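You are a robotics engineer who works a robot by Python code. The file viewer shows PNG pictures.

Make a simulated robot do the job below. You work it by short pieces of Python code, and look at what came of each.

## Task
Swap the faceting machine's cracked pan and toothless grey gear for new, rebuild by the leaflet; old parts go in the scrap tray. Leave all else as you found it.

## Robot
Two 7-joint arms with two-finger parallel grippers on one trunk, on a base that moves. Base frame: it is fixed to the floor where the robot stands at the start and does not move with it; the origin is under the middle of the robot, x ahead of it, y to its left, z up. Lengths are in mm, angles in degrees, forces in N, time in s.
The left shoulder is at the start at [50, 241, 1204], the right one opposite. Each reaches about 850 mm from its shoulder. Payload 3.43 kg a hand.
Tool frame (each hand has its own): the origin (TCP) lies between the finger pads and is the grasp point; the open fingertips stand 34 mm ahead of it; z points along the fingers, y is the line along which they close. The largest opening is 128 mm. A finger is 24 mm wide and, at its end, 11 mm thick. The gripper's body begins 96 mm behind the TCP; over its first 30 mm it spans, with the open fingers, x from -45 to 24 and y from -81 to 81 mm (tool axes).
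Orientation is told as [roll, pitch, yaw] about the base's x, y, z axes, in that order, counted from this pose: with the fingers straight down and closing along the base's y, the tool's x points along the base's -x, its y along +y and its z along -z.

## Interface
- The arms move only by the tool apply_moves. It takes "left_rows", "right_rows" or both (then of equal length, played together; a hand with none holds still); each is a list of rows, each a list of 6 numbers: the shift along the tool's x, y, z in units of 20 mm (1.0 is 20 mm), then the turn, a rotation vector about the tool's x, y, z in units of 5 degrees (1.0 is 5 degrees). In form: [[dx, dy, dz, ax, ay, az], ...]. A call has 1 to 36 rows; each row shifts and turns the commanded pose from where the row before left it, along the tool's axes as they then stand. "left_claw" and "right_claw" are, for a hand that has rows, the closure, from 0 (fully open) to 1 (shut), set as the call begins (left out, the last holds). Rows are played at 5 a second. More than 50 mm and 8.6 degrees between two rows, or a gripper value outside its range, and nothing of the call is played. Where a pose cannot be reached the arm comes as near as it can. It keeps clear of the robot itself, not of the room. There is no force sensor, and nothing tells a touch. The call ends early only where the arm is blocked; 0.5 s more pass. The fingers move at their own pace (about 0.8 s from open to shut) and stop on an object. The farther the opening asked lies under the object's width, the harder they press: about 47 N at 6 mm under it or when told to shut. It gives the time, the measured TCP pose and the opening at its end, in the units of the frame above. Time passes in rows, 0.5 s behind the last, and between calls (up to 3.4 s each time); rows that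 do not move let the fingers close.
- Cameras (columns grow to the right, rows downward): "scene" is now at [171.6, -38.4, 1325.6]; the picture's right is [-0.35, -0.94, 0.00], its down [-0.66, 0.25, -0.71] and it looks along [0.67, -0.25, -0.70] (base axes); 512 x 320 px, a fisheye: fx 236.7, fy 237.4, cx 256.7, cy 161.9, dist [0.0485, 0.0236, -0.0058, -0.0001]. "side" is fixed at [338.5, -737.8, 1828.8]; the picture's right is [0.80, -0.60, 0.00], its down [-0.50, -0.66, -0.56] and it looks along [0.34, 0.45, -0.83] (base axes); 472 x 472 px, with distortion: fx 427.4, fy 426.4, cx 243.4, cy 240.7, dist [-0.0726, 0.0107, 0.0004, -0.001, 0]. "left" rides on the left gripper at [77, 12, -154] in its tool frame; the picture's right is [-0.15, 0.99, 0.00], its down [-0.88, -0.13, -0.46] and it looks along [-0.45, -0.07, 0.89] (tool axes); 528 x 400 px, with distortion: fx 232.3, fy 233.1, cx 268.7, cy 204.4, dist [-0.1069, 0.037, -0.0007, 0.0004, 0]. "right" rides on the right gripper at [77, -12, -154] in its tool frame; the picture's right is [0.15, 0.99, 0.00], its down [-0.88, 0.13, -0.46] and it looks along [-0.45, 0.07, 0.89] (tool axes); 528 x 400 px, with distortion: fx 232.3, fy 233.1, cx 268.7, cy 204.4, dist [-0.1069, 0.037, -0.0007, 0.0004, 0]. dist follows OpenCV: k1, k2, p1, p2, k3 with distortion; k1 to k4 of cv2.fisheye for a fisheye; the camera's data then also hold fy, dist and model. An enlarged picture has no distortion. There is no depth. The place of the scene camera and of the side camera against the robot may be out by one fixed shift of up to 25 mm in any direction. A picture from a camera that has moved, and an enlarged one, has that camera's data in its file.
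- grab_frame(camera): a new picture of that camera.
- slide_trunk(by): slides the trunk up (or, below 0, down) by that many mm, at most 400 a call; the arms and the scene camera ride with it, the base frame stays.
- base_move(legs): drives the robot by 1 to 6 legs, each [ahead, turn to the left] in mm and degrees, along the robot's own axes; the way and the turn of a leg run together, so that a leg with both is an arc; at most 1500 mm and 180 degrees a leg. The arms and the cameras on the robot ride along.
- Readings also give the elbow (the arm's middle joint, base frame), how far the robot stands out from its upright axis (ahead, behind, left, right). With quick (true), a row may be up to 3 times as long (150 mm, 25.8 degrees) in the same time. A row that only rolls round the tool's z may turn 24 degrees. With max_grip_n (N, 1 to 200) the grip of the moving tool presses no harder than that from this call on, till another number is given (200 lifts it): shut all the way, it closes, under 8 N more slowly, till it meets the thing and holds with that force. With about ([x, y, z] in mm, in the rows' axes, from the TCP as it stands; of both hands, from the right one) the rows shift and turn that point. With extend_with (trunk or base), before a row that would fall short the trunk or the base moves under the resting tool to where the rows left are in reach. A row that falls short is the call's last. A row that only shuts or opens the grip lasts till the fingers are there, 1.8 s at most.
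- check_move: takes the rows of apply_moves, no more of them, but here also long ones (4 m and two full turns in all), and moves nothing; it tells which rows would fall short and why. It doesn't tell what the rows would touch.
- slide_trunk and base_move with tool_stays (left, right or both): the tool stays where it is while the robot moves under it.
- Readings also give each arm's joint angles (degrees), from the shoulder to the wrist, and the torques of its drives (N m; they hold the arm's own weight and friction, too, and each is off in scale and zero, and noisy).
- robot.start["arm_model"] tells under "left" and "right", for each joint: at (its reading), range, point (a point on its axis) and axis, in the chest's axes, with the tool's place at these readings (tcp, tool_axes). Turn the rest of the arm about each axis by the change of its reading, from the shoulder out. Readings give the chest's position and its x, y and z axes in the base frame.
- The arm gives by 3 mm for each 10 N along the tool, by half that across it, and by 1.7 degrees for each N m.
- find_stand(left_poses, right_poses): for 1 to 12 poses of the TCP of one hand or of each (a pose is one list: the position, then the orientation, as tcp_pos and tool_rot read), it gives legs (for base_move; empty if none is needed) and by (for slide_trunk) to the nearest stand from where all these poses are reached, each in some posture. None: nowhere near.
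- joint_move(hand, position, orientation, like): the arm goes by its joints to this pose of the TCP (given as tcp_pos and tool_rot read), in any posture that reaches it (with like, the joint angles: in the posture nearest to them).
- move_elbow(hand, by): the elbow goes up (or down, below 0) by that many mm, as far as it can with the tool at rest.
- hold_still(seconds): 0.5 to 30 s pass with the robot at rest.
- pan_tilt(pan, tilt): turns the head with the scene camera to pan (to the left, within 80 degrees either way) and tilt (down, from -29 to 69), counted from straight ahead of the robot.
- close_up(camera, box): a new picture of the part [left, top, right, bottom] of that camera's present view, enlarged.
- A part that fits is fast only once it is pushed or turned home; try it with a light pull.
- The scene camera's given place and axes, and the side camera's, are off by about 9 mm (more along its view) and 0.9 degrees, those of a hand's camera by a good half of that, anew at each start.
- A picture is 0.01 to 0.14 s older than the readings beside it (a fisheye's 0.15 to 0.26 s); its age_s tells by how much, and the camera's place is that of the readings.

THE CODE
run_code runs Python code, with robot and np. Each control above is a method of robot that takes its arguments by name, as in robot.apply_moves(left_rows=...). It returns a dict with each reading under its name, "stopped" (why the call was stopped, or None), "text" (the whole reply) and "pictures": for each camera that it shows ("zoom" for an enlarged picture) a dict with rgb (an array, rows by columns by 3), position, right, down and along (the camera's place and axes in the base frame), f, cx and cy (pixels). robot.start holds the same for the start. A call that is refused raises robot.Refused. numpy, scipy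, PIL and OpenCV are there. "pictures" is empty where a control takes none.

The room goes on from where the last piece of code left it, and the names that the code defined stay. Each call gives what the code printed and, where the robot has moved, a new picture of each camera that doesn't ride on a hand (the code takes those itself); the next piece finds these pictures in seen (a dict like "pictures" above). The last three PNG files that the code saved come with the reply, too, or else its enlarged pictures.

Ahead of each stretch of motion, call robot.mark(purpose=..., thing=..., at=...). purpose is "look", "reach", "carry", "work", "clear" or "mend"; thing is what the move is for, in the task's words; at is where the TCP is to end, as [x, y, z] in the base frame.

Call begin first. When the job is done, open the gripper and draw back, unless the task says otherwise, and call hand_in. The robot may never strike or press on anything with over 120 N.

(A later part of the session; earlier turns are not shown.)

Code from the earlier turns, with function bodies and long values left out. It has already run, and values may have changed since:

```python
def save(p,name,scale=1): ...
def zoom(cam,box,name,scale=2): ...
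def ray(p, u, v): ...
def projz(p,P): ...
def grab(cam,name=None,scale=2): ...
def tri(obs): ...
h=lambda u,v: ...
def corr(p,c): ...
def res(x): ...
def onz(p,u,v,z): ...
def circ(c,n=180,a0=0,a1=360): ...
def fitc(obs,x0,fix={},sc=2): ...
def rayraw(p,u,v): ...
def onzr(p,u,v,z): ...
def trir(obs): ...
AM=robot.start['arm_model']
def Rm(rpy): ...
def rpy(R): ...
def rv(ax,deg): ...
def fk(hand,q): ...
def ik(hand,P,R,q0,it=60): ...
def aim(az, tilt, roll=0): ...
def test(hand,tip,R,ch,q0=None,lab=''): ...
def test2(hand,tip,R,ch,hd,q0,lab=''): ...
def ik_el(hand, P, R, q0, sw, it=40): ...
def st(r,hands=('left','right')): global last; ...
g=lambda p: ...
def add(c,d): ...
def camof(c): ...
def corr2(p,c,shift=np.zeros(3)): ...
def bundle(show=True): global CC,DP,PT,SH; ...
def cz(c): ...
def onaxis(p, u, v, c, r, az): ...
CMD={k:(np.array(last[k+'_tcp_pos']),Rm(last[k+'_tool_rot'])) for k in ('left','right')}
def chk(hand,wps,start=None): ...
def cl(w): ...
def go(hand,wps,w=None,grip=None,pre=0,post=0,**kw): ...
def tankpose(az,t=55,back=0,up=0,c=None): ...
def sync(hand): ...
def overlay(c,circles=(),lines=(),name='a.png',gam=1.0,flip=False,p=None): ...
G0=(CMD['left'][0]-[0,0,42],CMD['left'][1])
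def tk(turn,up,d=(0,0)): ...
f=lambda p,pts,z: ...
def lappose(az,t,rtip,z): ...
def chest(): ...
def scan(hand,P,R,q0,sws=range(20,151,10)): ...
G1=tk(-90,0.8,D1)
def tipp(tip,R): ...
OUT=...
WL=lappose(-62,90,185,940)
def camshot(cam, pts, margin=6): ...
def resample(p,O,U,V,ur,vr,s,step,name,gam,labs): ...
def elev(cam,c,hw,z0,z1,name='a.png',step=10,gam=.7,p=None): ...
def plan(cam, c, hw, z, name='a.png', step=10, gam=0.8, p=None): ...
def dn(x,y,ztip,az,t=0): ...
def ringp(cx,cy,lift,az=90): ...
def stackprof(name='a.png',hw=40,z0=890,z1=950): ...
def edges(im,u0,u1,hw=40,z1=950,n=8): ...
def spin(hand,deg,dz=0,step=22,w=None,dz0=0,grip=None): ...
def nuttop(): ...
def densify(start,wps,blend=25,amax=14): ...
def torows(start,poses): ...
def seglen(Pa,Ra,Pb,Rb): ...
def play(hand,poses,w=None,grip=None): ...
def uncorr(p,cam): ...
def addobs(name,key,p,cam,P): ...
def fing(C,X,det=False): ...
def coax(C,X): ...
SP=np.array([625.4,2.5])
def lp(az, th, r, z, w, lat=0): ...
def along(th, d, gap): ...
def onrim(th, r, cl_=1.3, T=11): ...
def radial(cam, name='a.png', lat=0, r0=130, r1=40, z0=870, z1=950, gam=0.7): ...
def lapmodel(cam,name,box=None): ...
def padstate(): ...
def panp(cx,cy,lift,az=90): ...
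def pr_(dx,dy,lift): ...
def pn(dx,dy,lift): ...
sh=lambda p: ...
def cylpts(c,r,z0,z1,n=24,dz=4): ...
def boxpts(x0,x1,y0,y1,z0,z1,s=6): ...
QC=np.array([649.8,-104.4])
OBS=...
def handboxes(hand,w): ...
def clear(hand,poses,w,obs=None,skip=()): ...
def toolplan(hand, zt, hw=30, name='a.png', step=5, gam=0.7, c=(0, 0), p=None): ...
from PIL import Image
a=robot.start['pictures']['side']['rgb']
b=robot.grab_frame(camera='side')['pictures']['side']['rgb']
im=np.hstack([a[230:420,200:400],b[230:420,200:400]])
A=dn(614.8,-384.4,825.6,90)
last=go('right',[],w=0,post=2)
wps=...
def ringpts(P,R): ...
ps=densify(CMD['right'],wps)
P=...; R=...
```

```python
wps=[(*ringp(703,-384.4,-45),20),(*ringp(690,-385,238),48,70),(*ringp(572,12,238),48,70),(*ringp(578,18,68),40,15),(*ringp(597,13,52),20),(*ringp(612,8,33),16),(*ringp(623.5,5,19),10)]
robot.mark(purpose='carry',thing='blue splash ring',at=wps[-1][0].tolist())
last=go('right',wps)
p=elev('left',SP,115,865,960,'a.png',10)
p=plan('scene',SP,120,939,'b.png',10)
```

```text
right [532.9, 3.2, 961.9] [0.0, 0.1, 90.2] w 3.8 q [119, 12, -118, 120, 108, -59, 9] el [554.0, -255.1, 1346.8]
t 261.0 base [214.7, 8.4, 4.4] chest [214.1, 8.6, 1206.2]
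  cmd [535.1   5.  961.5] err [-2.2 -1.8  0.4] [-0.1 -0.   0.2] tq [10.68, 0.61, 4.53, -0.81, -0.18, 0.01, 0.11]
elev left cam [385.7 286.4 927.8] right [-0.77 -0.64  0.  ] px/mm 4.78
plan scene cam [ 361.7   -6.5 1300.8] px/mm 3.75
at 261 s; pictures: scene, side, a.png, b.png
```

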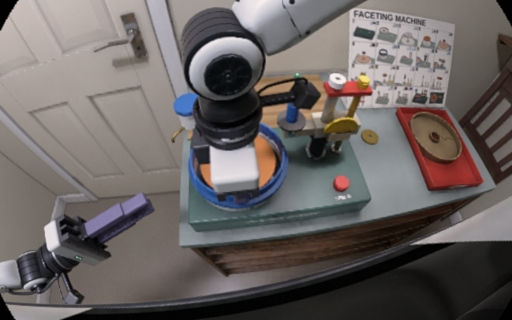

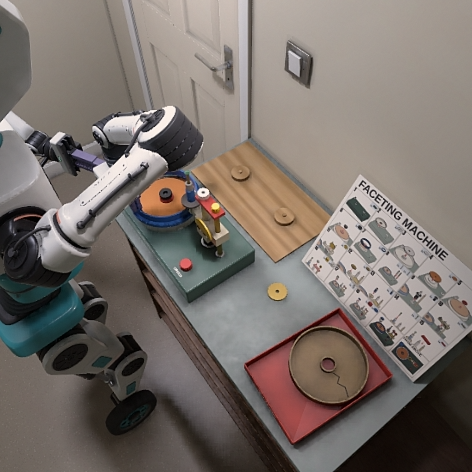

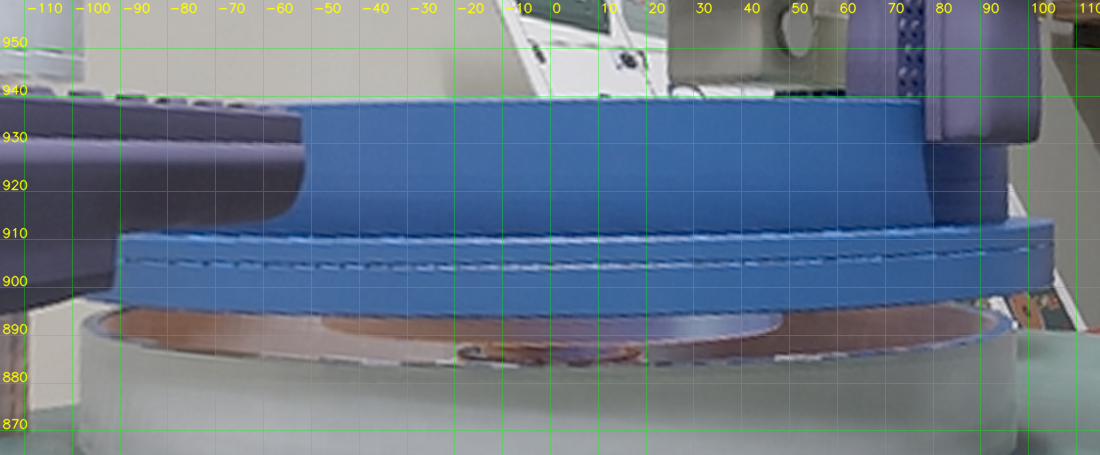

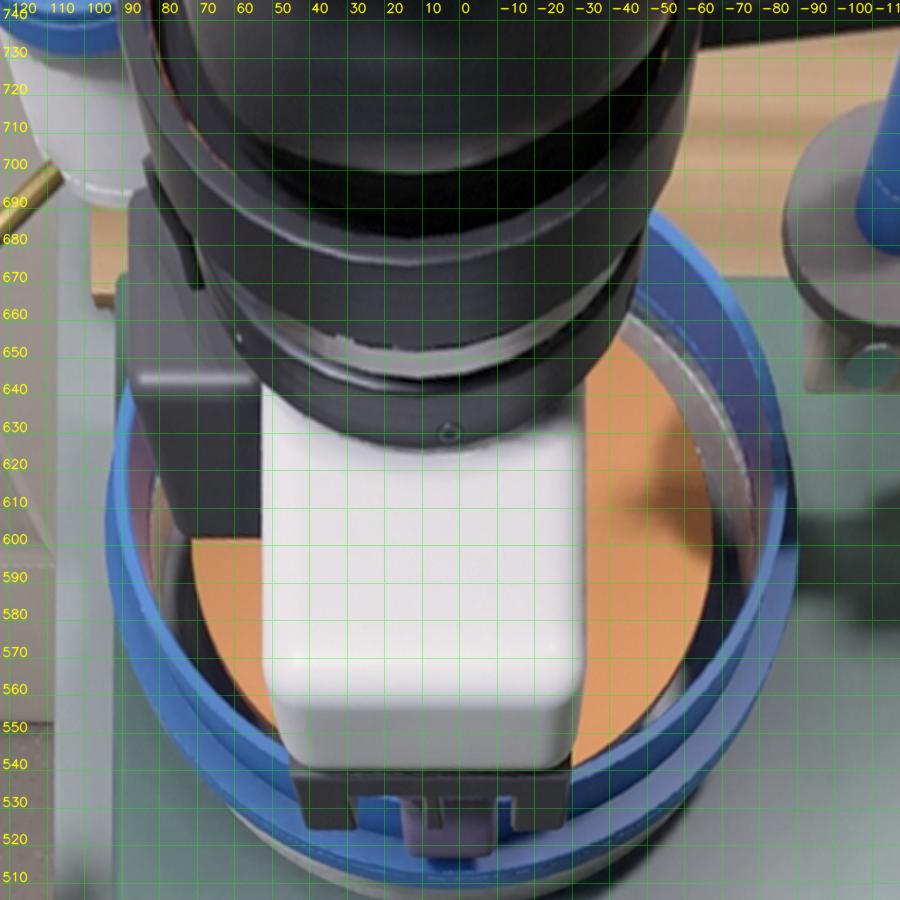

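```python
A=ringp(627.0,5.0,12.5)
robot.mark(purpose='carry',thing='blue splash ring',at=A[0].tolist())
last=go('right',[(*A,4)])
p=elev('left',SP,115,865,960,'a.png',10)
p=plan('scene',SP,120,900,'b.png',10)
p=plan('right',SP,120,900,'c.png',10)
```

```text
right [537.2, 4.1, 956.8] [0.0, 0.1, 90.3] w 3.8 q [118, 12, -119, 119, 107, -59, 9] el [560.7, -253.7, 1342.2]
t 261.7 base [214.7, 8.4, 4.4] chest [214.2, 8.6, 1206.2]
  cmd [538.6   5.  955. ] err [-1.4 -0.9  1.8] [-0.1 -0.   0.3] tq [11.16, 1.51, 4.56, -1.01, -0.22, 0.05, 0.1]
elev left cam [385.8 286.4 927.6] right [-0.77 -0.64  0.  ] px/mm 4.78
plan scene cam [ 361.8   -6.5 1300.8] px/mm 3.75
plan right cam [ 544.   -76.2 1114. ] px/mm 3.75
at 262 s; pictures: scene, side, a.png, b.png, c.png
```

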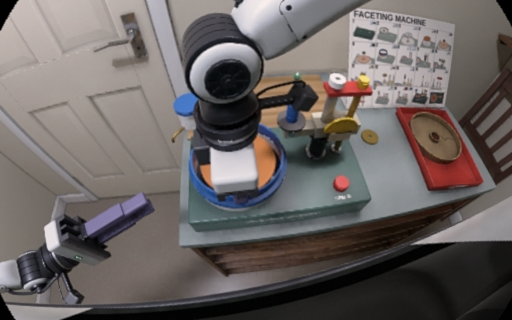

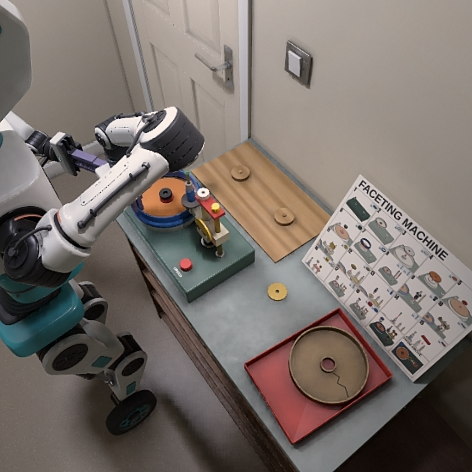

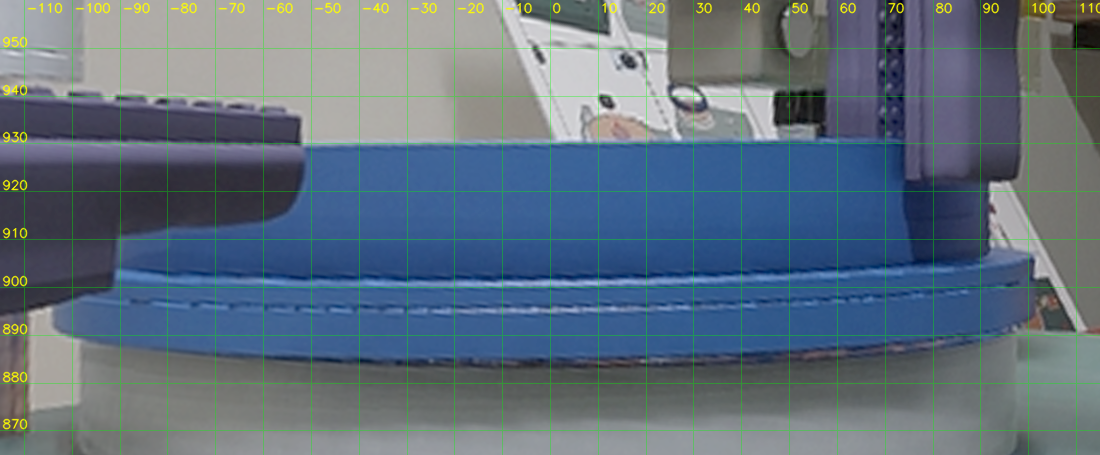

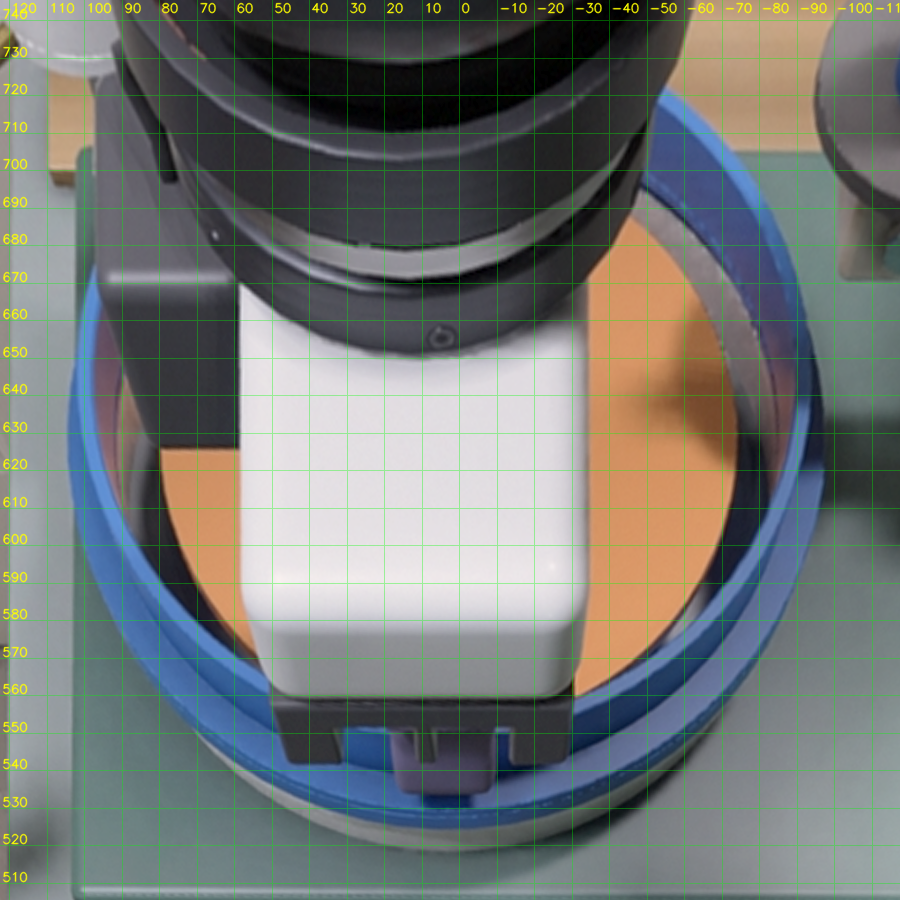

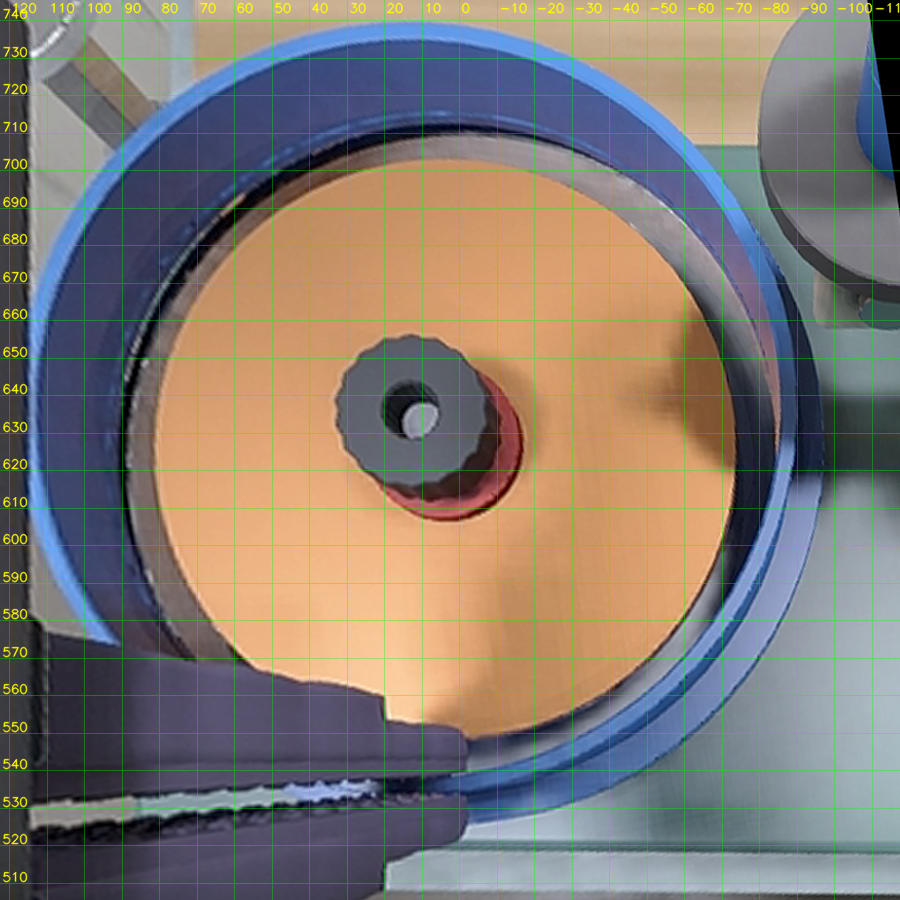

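```python
wps=[(*ringp(626.3,3.9,10),3),(*ringp(626.2,3.7,0.5),3)]
robot.mark(purpose='carry',thing='blue splash ring',at=wps[-1][0].tolist())
last=go('right',wps)
p=elev('left',SP,115,865,960,'a.png',10)
p=plan('right',SP,120,920,'c.png',10)
```

```text
right [536.3, 1.6, 945.8] [-0.3, 0.0, 90.3] w 3.8 q [118, 12, -120, 119, 105, -58, 10] el [562.0, -253.9, 1338.7]
t 262.9 base [214.7, 8.4, 4.4] chest [213.7, 8.4, 1206.3]
  cmd [537.8   3.7 943. ] err [-1.5 -2.1  2.8] [ 0.  -0.3  0.3] tq [8.77, 0.12, 2.95, -0.95, -0.26, 0.13, -0.01]
elev left cam [385.5 286.3 928. ] right [-0.77 -0.64  0.  ] px/mm 4.78
plan right cam [ 542.9  -77.5 1105.2] px/mm 3.75
at 263 s; pictures: scene, side, a.png, c.png
```

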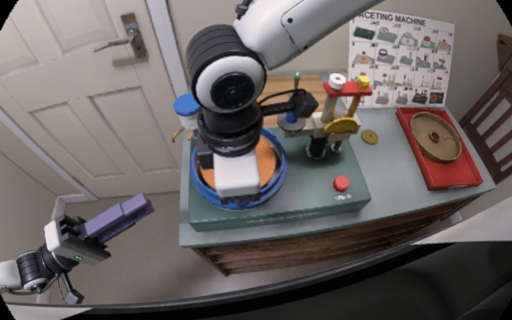

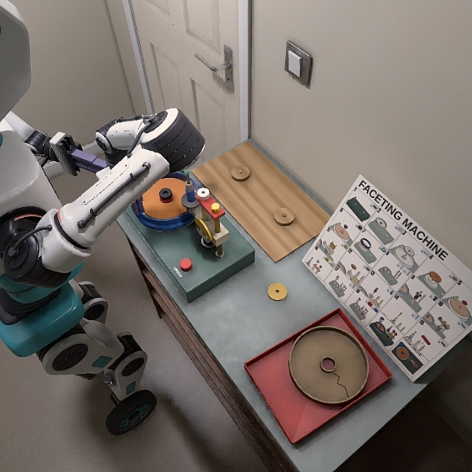

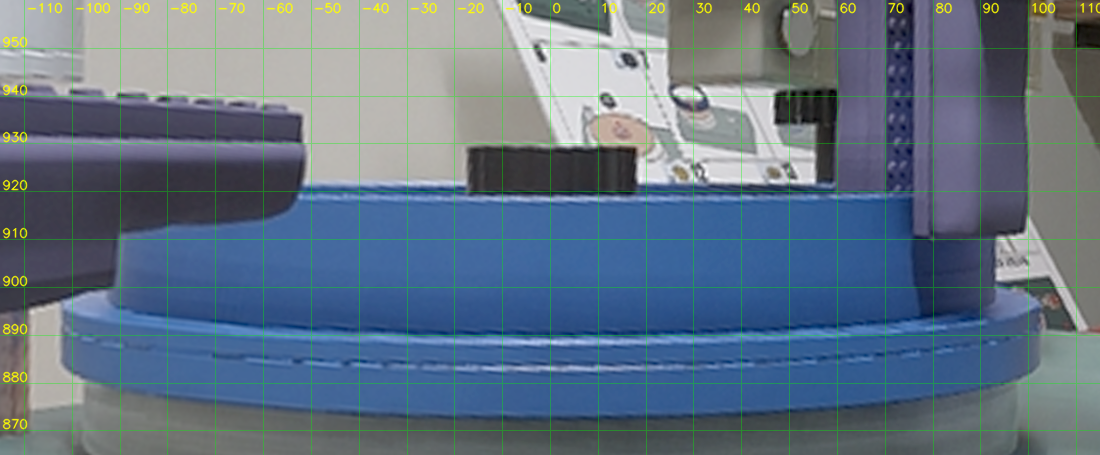

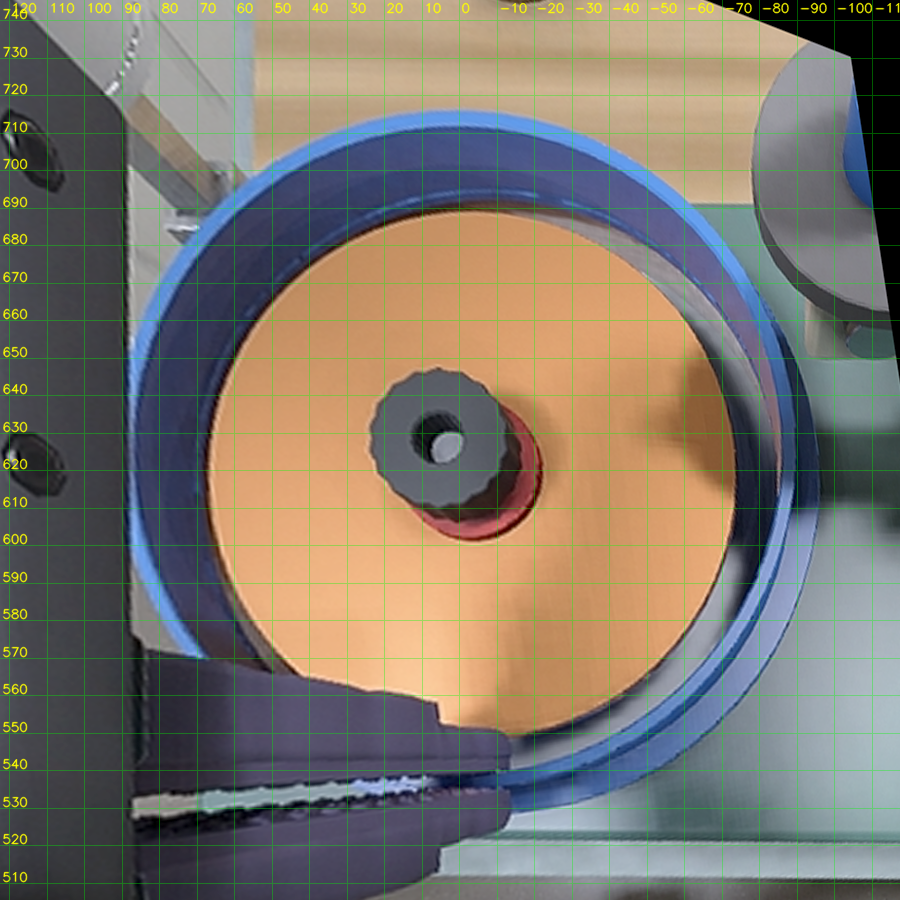

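```python
p=elev('left',QC,80,930,1100,'a.png',10)
p=elev('scene',QC,80,920,1110,'b.png',10)
p=elev('side',QC,100,900,1120,'c.png',10)
```

```text
elev left cam [385.5 286.3 928. ] right [-0.83 -0.56  0.  ] px/mm 5.29
elev scene cam [ 361.2   -6.7 1301. ] right [-0.36 -0.93  0.  ] px/mm 4.74
elev side cam [ 337.  -755.7 1823.5] right [ 0.9  -0.44  0.  ] px/mm 4.09
at 263 s; pictures: a.png, b.png, c.png
```

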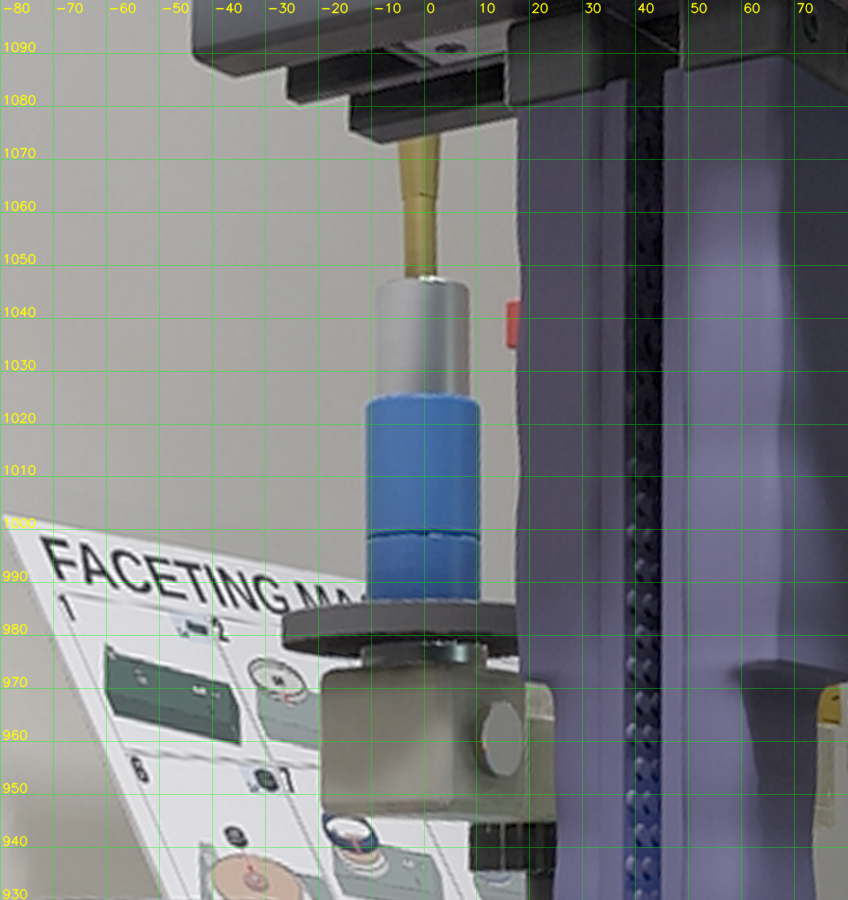

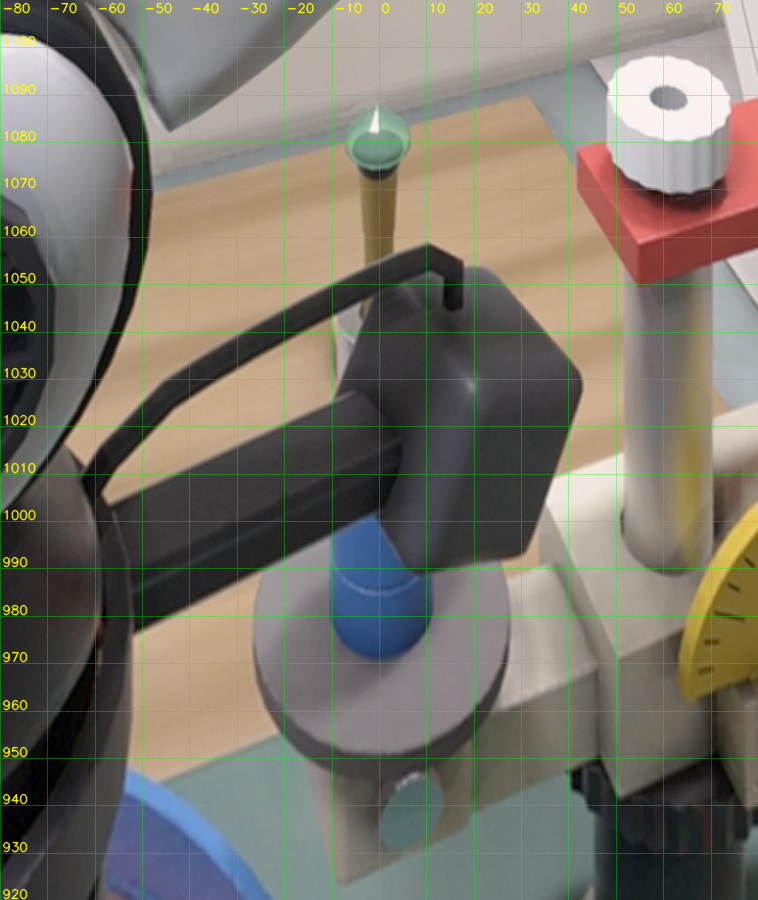

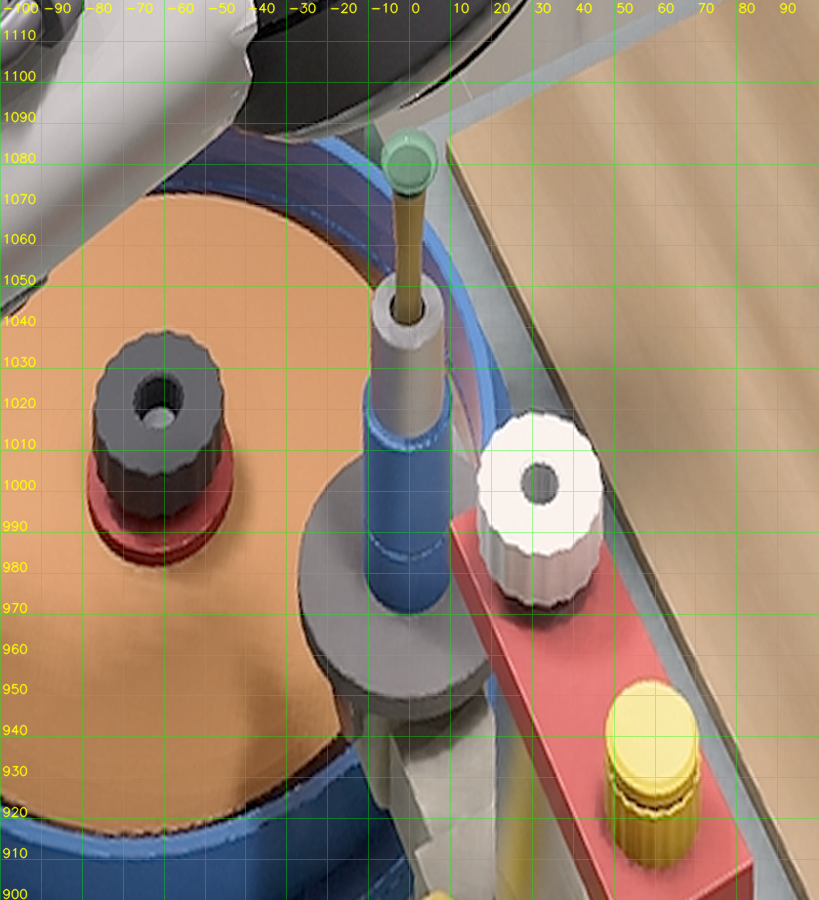

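```python
r=robot.close_up(camera='scene',box=[345,45,405,105]);Image.fromarray(r['pictures']['zoom']['rgb']).resize((900,900),Image.LANCZOS).save('a.png')
r=robot.close_up(camera='scene',box=[395,45,455,105]);Image.fromarray(r['pictures']['zoom']['rgb']).resize((900,900),Image.LANCZOS).save('b.png')
r=robot.close_up(camera='side',box=[295,220,385,310]);Image.fromarray(r['pictures']['zoom']['rgb']).resize((900,900),Image.LANCZOS).save('c.png')
```

```text
at 263 s; pictures: a.png, b.png, c.png
```

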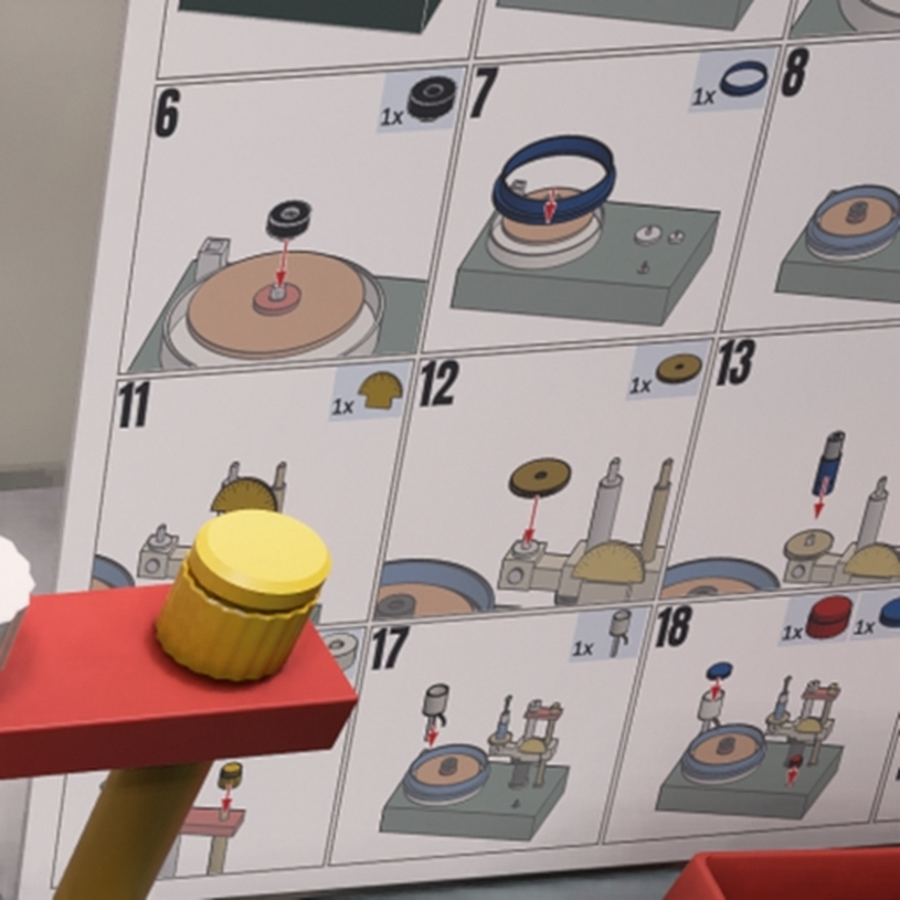

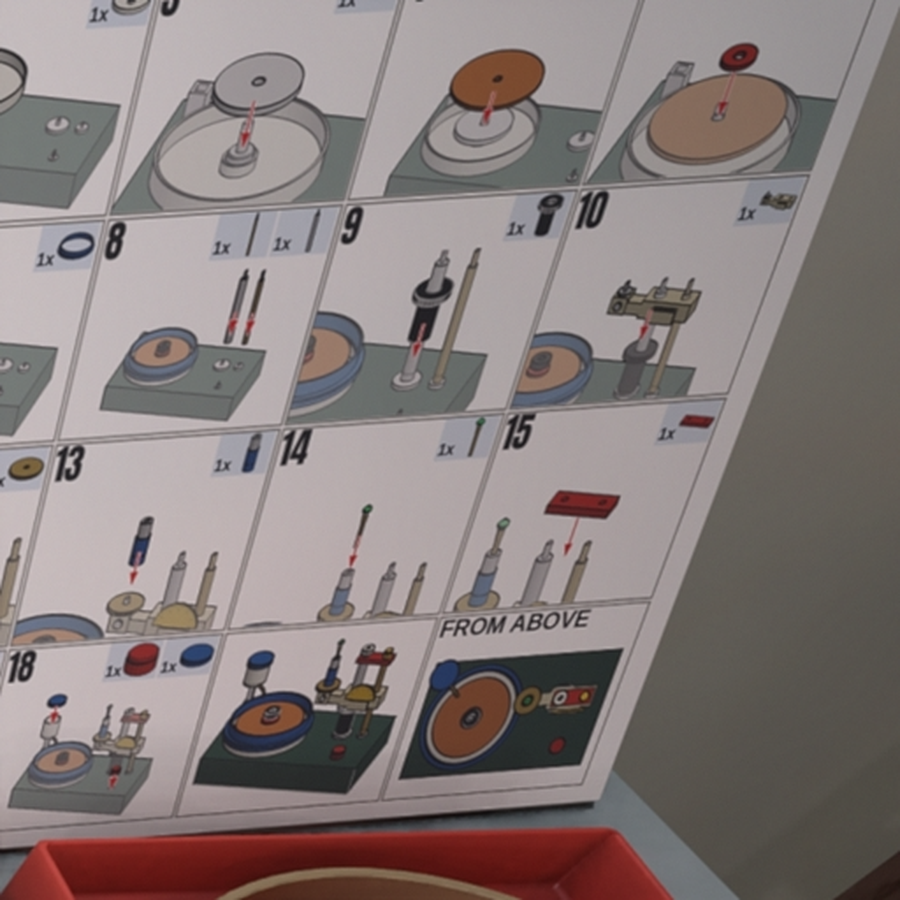

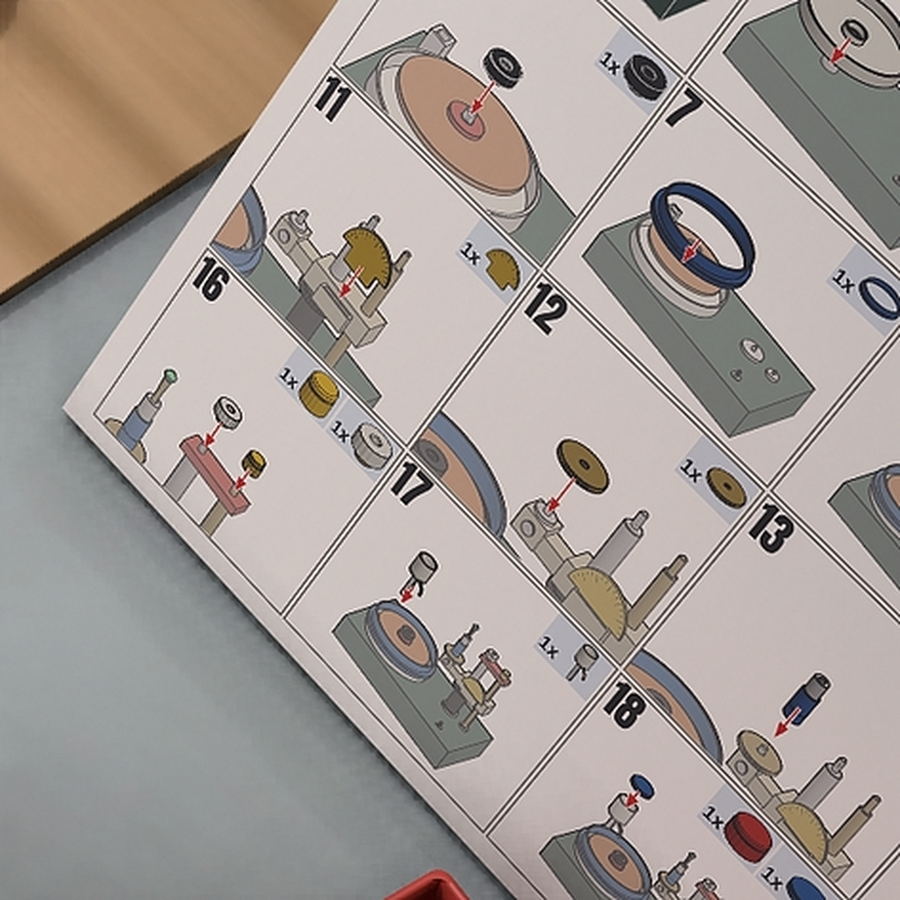

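```python
for hnd in('left','right'): print(hnd,[j['range'] for j in robot.start['arm_model'][hnd]['joints']] if 'joints' in robot.start['arm_model'][hnd] else robot.start['arm_model'][hnd].keys())
AZQ,TQ,ZQ=-55,65,1010
def qp(up=0,back=0,d=(0,0)):
    R=aim(AZQ,TQ);u=np.array([np.cos(np.radians(AZQ)),np.sin(np.radians(AZQ)),0])
    return np.array([QC[0]+d[0],QC[1]+d[1],ZQ+up])-15*R[:,2]-back*u,R
Lw=[(WL[0]+[0,0,45],aim(-61,86,-70),45),(qp(25,150)[0],aim(-57,70,-15),45),(*qp(0,45),30),(*qp(0,0),10),(*qp(30,0),10),(*qp(35,130),30)]
ps=densify(CMD['left'],Lw);print(len(ps));clear('left',densify(CMD['left'],Lw[:4]),38)
chk('left',ps[::2]+[ps[-1]])
```

```text
left dict_keys(['at', 'range', 'point', 'axis', 'slides', 'tcp', 'tool_axes'])
right dict_keys(['at', 'range', 'point', 'axis', 'slides', 'tcp', 'tool_axes'])
28
clear {'quill': (8.0, 'f+', 17), 'gear': (8.1, 'f+', 17), 'head': (18.1, 'f-', 18), 'mast': (10.6, 'f-', 19)} n 20
left hand would fall short: row 5, 6, 9, 10, 11, 12, 13, 14, 15 (row 5: joint 4 at its end (1 is at the shoulder); short by 24.0 mm and 8.0 degrees; the last pose is in reach with the trunk moved by -250.0 mm; with extend_with the robot looks for a place from which the rows are in reach)
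at 263 s; pictures: scene, side
```

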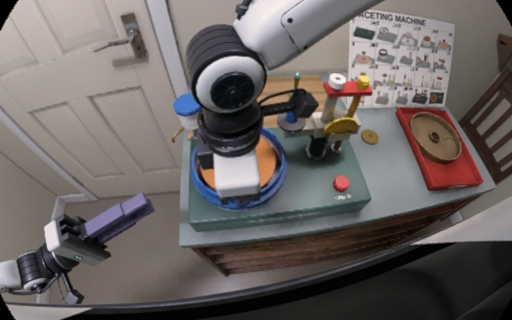

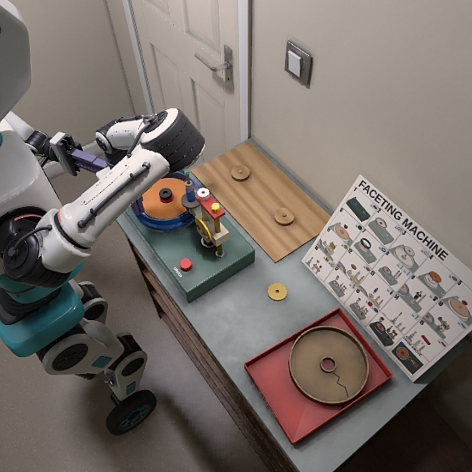

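```python
print(AM['left']['range'])
def tochest(P,R):
    C=np.array(last['chest position']);A=np.array(last['chest axes']).T
    return A.T@(np.array(P)-C),A.T@R
def wristd(hand,P,R):
    p,Rr,pts,ax=fk(hand,last[hand+'_joint angles']);w=Rr.T@(pts[5]-p);Pc,Rc=tochest(P,R);return np.linalg.norm(Pc+Rc@w-pts[1]),w
print('now',wristd('left',*CMD['left']),wristd('left',*G1))
for az in(-55,-65,-75,-85,-95):
    for t in(45,55,65,75):
        AZQ,TQ=az,t;o=[]
        for up,back in((0,0),(30,0),(35,130)):
            P,R=qp(up,back);q,e1,e2,el=ik('left',*tochest(P,R),last['left_joint angles'][:6]+[10]);o.append(f"d{wristd('left',P,R)[0]:.0f} e{e1:.0f} {np.round(q).astype(int).tolist()}")
        print(az,t,' | '.join(o))
```

```text
[[-66.0, 170.0], [-23.0, 147.0], [-147.0, 147.0], [2.0, 144.0], [-164.0, 164.0], [-115.0, 115.0], [-172.0, 172.0]]
now (np.float64(348.4324780279745), array([  -0.0204408 ,   -0.05916572, -236.00026   ])) (np.float64(407.0965096125357), array([  -0.0204408 ,   -0.05916572, -236.00026   ]))
-55 45 d370 e0 [72, 14, -77, 113, 51, -67, 38] | d370 e0 [78, 14, -77, 113, 56, -68, 40] | d252 e0 [81, 37, -78, 139, 60, -66, 46]
-55 55 d347 e0 [64, 19, -76, 118, 38, -60, 39] | d344 e0 [70, 19, -76, 119, 43, -61, 41] | d228 e0 [73, 43, -78, 144, 45, -58, 47]
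-55 65 d335 e0 [58, 23, -78, 121, 24, -49, 43] | d329 e0 [64, 23, -77, 123, 29, -52, 45] | d217 e17 [64, 49, -80, 144, 27, -48, 51]
-55 75 d336 e0 [54, 26, -82, 121, 6, -38, 54] | d325 e0 [58, 26, -81, 123, 11, -41, 54] | d220 e12 [56, 52, -83, 144, 5, -37, 60]
-65 45 d384 e0 [74, 17, -77, 110, 62, -60, 23] | d384 e0 [79, 17, -77, 110, 66, -61, 24] | d286 e0 [83, 43, -79, 132, 74, -55, 23]
-65 55 d364 e0 [70, 23, -80, 114, 53, -48, 26] | d361 e0 [75, 23, -79, 115, 57, -49, 27] | d269 e0 [79, 50, -83, 135, 65, -42, 24]
-65 65 d355 e0 [69, 27, -85, 117, 40, -34, 35] | d349 e0 [73, 27, -84, 118, 44, -36, 35] | d262 e0 [79, 55, -91, 137, 50, -26, 31]
-65 75 d357 e0 [67, 30, -91, 116, 13, -21, 55] | d347 e0 [71, 30, -90, 118, 19, -23, 54] | d266 e0 [78, 57, -100, 136, 10, -13, 63]
-75 45 d404 e0 [77, 19, -80, 105, 76, -54, 6] | d404 e0 [82, 19, -79, 105, 80, -55, 7] | d331 e0 [85, 44, -81, 122, 91, -52, -2]
-75 55 d389 e0 [77, 25, -85, 108, 73, -38, 6] | d386 e0 [81, 25, -84, 109, 77, -40, 7] | d320 e0 [129, 35, -140, 124, 19, 8, 82]
-75 65 d383 e0 [92, 26, -109, 110, 52, -8, 35] | d377 e0 [98, 26, -110, 111, 58, -8, 34] | d317 e0 [112, 47, -127, 125, 2, 6, 86]
-75 75 d386 e0 [80, 30, -103, 109, 5, -3, 71] | d377 e0 [85, 30, -104, 111, 12, -4, 69] | d323 e0 [81, 56, -100, 124, -35, 10, 109]
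-85 45 d429 e0 [79, 18, -80, 98, 90, -54, -13] | d429 e0 [82, 18, -79, 98, 93, -55, -12] | d382 e0 [82, 41, -77, 110, 104, -57, -25]
-85 55 d419 e0 [114, 13, -129, 101, 14, 13, 87] | d416 e0 [118, 13, -128, 102, 11, 15, 94] | d376 e0 [112, 42, -121, 111, -28, 27, 116]
-85 65 d416 e0 [100, 22, -119, 102, 9, 12, 80] | d411 e0 [105, 22, -120, 103, 10, 13, 83] | d378 e0 [87, 50, -97, 111, -42, 31, 119]
-85 75 d422 e0 [79, 28, -101, 100, -18, 15, 92] | d413 e0 [85, 29, -103, 102, -15, 14, 94] | d385 e107 [126, 25, -147, 114, -109, -49, 172]
-95 45 d458 e0 [77, 16, -77, 91, 99, -60, -31] | d457 e0 [80, 15, -75, 91, 101, -62, -30] | d435 e0 [107, 34, -111, 97, -38, 48, 121]
-95 55 d452 e0 [105, 15, -119, 92, -13, 28, 103] | d450 e0 [109, 16, -118, 93, -13, 30, 106] | d435 e0 [91, 40, -94, 97, -44, 50, 119]
-95 65 d453 e0 [92, 22, -109, 92, -17, 28, 98] | d448 e0 [96, 22, -109, 93, -17, 29, 101] | d439 e0 [83, 42, -90, 96, -36, 49, 107]
-95 75 d460 e0 [71, 25, -88, 90, -35, 35, 102] | d453 e0 [75, 26, -88, 92, -34, 34, 105] | d448 e142 [124, 17, -147, 102, -115, -63, 172]
at 263 s; pictures: none, as the robot has not moved
```

```python
AZQ,TQ=-70,58
for nm,pose in(('q',qp(0,0)),('hold',qp(35,130)),('G1',G1),('G0',G0)): print(nm,pose[0].round(0),scan('left',*pose,[75,25,-85,110,60,-40,20]))
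print([ (o[0].round(0),rpy(o[1]).round(0)) for o in OUT])
Lw=[(WL[0]+[10,-10,50],aim(-66,72,-75),45),(qp(25,160)[0],aim(-70,60,-20),45),(*qp(0,45),30),(*qp(0,0),10),(*qp(30,0),10),(*qp(35,130),30)]
ps=densify(CMD['left'],Lw);print(len(ps));clear('left',densify(CMD['left'],Lw[:4]),38)
chk('left',ps)
Rw=[(*dn(537.8,2,945,90),16),(*dn(535,-90,1000,90),45),(*dn(560,-200,1040,90),45)]
ps=densify(CMD['right'],Rw);print(len(ps));clear('right',ps,66);chk('right',ps)
```

```text
q [ 645.  -92. 1018.] ['150:126/22/-2', '140:-43/-16/161', '140:137/16/-19', '130:-18/-11/130', '120:19/-11/86', '110:44/-16/55', '110:-136/16/-125', '100:54/-22/38', '100:-126/22/-142', '90:59/-29/28', '90:-121/29/-152', '80:60/-37/20', '80:-120/37/-160', '70:59/-44/13', '70:-121/44/-167', '60:58/-51/7', '50:56/-58/2', '40:53/-65/-4', '30:50/-72/-10', '20:46/-78/-16', '20:-134/78/164']
hold [ 601.   30. 1053.] ['130:-65/-7/168', '130:115/7/-12', '120:42/-4/56', '120:-138/4/-124', '110:74/-12/21', '110:-106/12/-159', '100:78/-21/13', '100:-102/21/-167', '90:78/-30/8', '80:77/-39/5', '70:75/-48/2', '60:73/-57/-2', '50:71/-66/-5', '40:68/-74/-8', '30:65/-83/-12', '20:61/-91/-16', '20:-119/91/164']
G1 [705. 103. 969.] ['120:-8/16/93', '110:143/-19/-62', '110:-37/19/118', '100:123/-25/-48', '100:-57/25/132', '90:110/-32/-40', '90:-70/32/140', '80:101/-40/-36', '80:-79/40/144', '70:94/-48/-35', '70:-86/48/145', '60:88/-56/-35', '60:-92/56/145', '50:83/-64/-35', '50:-97/64/145', '40:77/-72/-37', '40:-103/72/143', '30:72/-79/-39', '30:-108/79/141', '20:66/-87/-42', '20:-114/87/138']
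G0 [696.  81. 969.] ['150:63/-72/150', '150:-117/72/-30', '140:59/-79/145', '140:-121/79/-35', '130:54/-86/141', '130:-126/86/-39', '120:48/-93/135', '120:-132/93/-45', '110:42/-99/129', '110:-138/99/-51', '100:36/-104/123', '100:-144/104/-57', '90:28/-109/115', '90:-152/109/-65', '30:-25/-110/62', '30:155/110/-118', '20:-33/-106/55', '20:147/106/-125']
[(array([697., 126., 978.]), array([  0., -62., -70.])), (array([683., 164., 975.]), array([ -0., -78., -70.])), (array([658., 202., 967.]), array([-82., -75.,  15.]))]
29
clear {'quill': (8.0, 'f+', 18), 'gear': (6.8, 'f+', 20), 'head': (16.8, 'f-', 20), 'mast': (14.4, 'f-', 20)} n 21
left hand would fall short: row 4, 5, 22, 23 (row 4: joint 3, 5 at its end (1 is at the shoulder); short by 13.0 mm and 6.0 degrees; another posture of the arm reaches the last pose; with extend_with the robot looks for a place from which the rows are in reach)
10
clear {'mast': (16.7, 'F-', 8)} n 10
every row is in reach
at 263 s; pictures: scene, side
```

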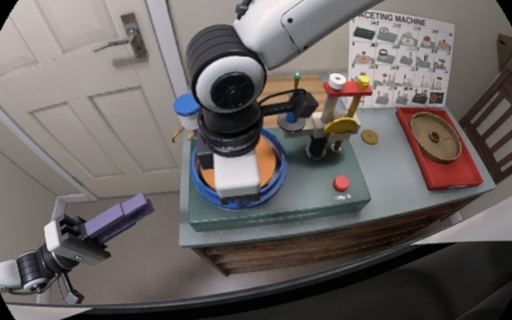

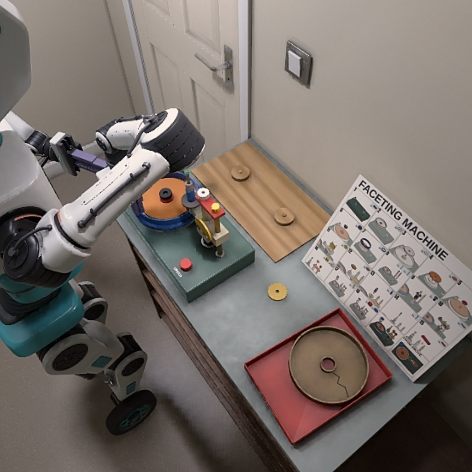

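```python
OBS['machine']=np.r_[boxpts(517,735,-280,105,868,870,15),cylpts(SP,99,880,921,48,20),cylpts(SP,18,905,930)]
def fkb(hand,q):
    c,A=chest();p,R,pts,_=fk(hand,q);return c+A@p,A@R,(A@pts.T).T+c
q0=np.array(last['left_joint angles'])
for up,back,sw in((40,200,80),(40,160,80),(20,120,80),(20,120,100),(10,70,90)):
    P,R=qp(up,back);q,el,e=ik_el('left',*tochest(P,R),[75,35,-85,120,70,-40,5],sw,it=40)
    path=[fkb('left',q0+(q-q0)*s) for s in np.linspace(0,1,21)]
    print(up,back,sw,'q',q.round(0),'e',round(e,4),'el',path[-1][2][3].round(0));print(np.array([p[0] for p in path[::2]]).round(0).tolist())
    clear('left',[(p[0],p[1]) for p in path],38)
```

```text
40 200 80 q [ 61.  66. -64. 136.  92. -40. -12.] e 0.0 el [ 352.  538. 1146.]
[[521.0, 196.0, 940.0], [595.0, 217.0, 978.0], [653.0, 246.0, 1003.0], [694.0, 274.0, 1013.0], [718.0, 291.0, 1009.0], [726.0, 292.0, 997.0], [720.0, 274.0, 985.0], [701.0, 240.0, 979.0], [669.0, 193.0, 987.0], [627.0, 142.0, 1013.0], [577.0, 95.0, 1058.0]]
clear {'tank': (32.7, 'f+', 18)} n 21
40 160 80 q [ 69.  58. -72. 133.  83. -39.  -2.] e 0.0 el [ 397.  517. 1147.]
[[521.0, 196.0, 940.0], [594.0, 211.0, 977.0], [652.0, 232.0, 1003.0], [694.0, 251.0, 1014.0], [722.0, 261.0, 1014.0], [735.0, 257.0, 1005.0], [732.0, 237.0, 995.0], [716.0, 201.0, 990.0], [686.0, 154.0, 997.0], [643.0, 104.0, 1019.0], [591.0, 58.0, 1058.0]]
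clear {'tank': (4.2, 'f+', 17)} n 21
20 120 80 q [ 70.  49. -78. 129.  73. -38.   6.] e 0.0 el [ 433.  490. 1137.]
[[521.0, 196.0, 940.0], [590.0, 205.0, 973.0], [647.0, 219.0, 995.0], [691.0, 230.0, 1005.0], [721.0, 234.0, 1004.0], [736.0, 224.0, 996.0], [737.0, 201.0, 986.0], [723.0, 164.0, 981.0], [695.0, 117.0, 985.0], [655.0, 67.0, 1004.0], [604.0, 20.0, 1038.0]]
clear {'tank': (0.0, 'f+', 16), 'machine': (29.1, 'f-', 17)} n 21
20 120 100 q [  97.   48. -108.  129.   71.  -20.   18.] e 0.0 el [ 447.  488. 1229.]
[[521.0, 196.0, 940.0], [588.0, 205.0, 964.0], [642.0, 214.0, 978.0], [682.0, 219.0, 983.0], [707.0, 215.0, 982.0], [718.0, 200.0, 979.0], [715.0, 174.0, 976.0], [701.0, 140.0, 979.0], [676.0, 100.0, 990.0], [643.0, 59.0, 1010.0], [604.0, 20.0, 1038.0]]
clear {'tank': (0.0, 'f+', 14), 'machine': (24.7, 'f-', 16)} n 21
10 70 90 q [ 84.  39. -94. 123.  64. -29.  21.] e 0.0 el [ 481.  452. 1178.]
[[521.0, 196.0, 940.0], [589.0, 200.0, 965.0], [645.0, 205.0, 982.0], [689.0, 207.0, 990.0], [719.0, 200.0, 990.0], [737.0, 183.0, 986.0], [740.0, 154.0, 981.0], [729.0, 115.0, 979.0], [704.0, 69.0, 985.0], [668.0, 20.0, 1001.0], [622.0, -27.0, 1028.0]]
clear {'gear': (37.8, 'f-', 19), 'tank': (0.0, 'f+', 14), 'machine': (19.9, 'f-', 16)} n 21
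at 263 s; pictures: none, as the robot has not moved
```

```python
P,R=qp(95,190);q,el,e=ik_el('left',*tochest(P,R),[75,35,-85,120,70,-40,5],80,it=40)
path=[fkb('left',q0+(q-q0)*s) for s in np.linspace(0,1,21)];print(q.round(0),e,np.array([p[0] for p in path[::2]]).round(0).tolist());clear('left',[(p[0],p[1]) for p in path],17)
QLIKE=q;QPRE=(P,R)
Rw=[(*dn(537,2,940,90),16),(*dn(532,-70,995,90),45),(*dn(540,-150,1030,90),45)]
robot.mark(purpose='clear',thing='blue splash ring',at=Rw[0][0].tolist())
last=go('right',[],w=18,post=2)
robot.mark(purpose='reach',thing='toothless grey gear',at=Rw[-1][0].tolist())
last=go('right',Rw)
p=elev('left',SP,115,865,960,'a.png',10)
p=elev('left',QC,45,950,1100,'b.png',5)
p=elev('right',QC,45,950,1100,'c.png',5)
```

```text
[ 76.  64. -67. 135.  98. -44.  -6.] 6.631732200427602e-16 [[521.0, 196.0, 940.0], [601.0, 218.0, 986.0], [664.0, 248.0, 1021.0], [708.0, 277.0, 1040.0], [736.0, 295.0, 1045.0], [748.0, 296.0, 1040.0], [744.0, 276.0, 1033.0], [725.0, 238.0, 1032.0], [691.0, 188.0, 1043.0], [642.0, 134.0, 1069.0], [580.0, 86.0, 1113.0]]
clear {} n 21
right [536.9, 1.1, 943.6] [-0.2, 0.1, 90.5] w 17.6 q [117, 12, -120, 119, 104, -57, 10] el [562.3, -253.8, 1337.7]
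t 263.7 base [214.7, 8.4, 4.4] chest [214.0, 8.5, 1206.1]
  cmd [537.8   3.7 943. ] err [-0.9 -2.6  0.6] [-0.1 -0.2  0.5] tq [10.86, 1.13, 4.28, -0.85, -0.09, 0.05, 0.08]
right [538.7, -152.3, 1064.6] [-0.2, 0.0, 90.5] w 17.6 q [136, 48, -119, 132, 117, -77, -13] el [457.1, -438.3, 1358.2]
t 266.0 base [214.7, 8.4, 4.4] chest [214.1, 8.5, 1206.3]
  cmd [ 540. -150. 1064.] err [-1.3 -2.3  0.6] [ 0.  -0.2  0.5] tq [8.37, -3.55, 4.12, -2.43, -0.06, -0.07, 0.12]
elev left cam [385.7 286.3 927.7] right [-0.77 -0.64  0.  ] px/mm 4.78
elev left cam [385.7 286.3 927.7] right [-0.83 -0.56  0.  ] px/mm 6.0
elev right cam [ 544.5 -230.8 1222.1] right [ 0.78 -0.63  0.  ] px/mm 6.0
at 266 s; pictures: scene, side, a.png, b.png, c.png
```

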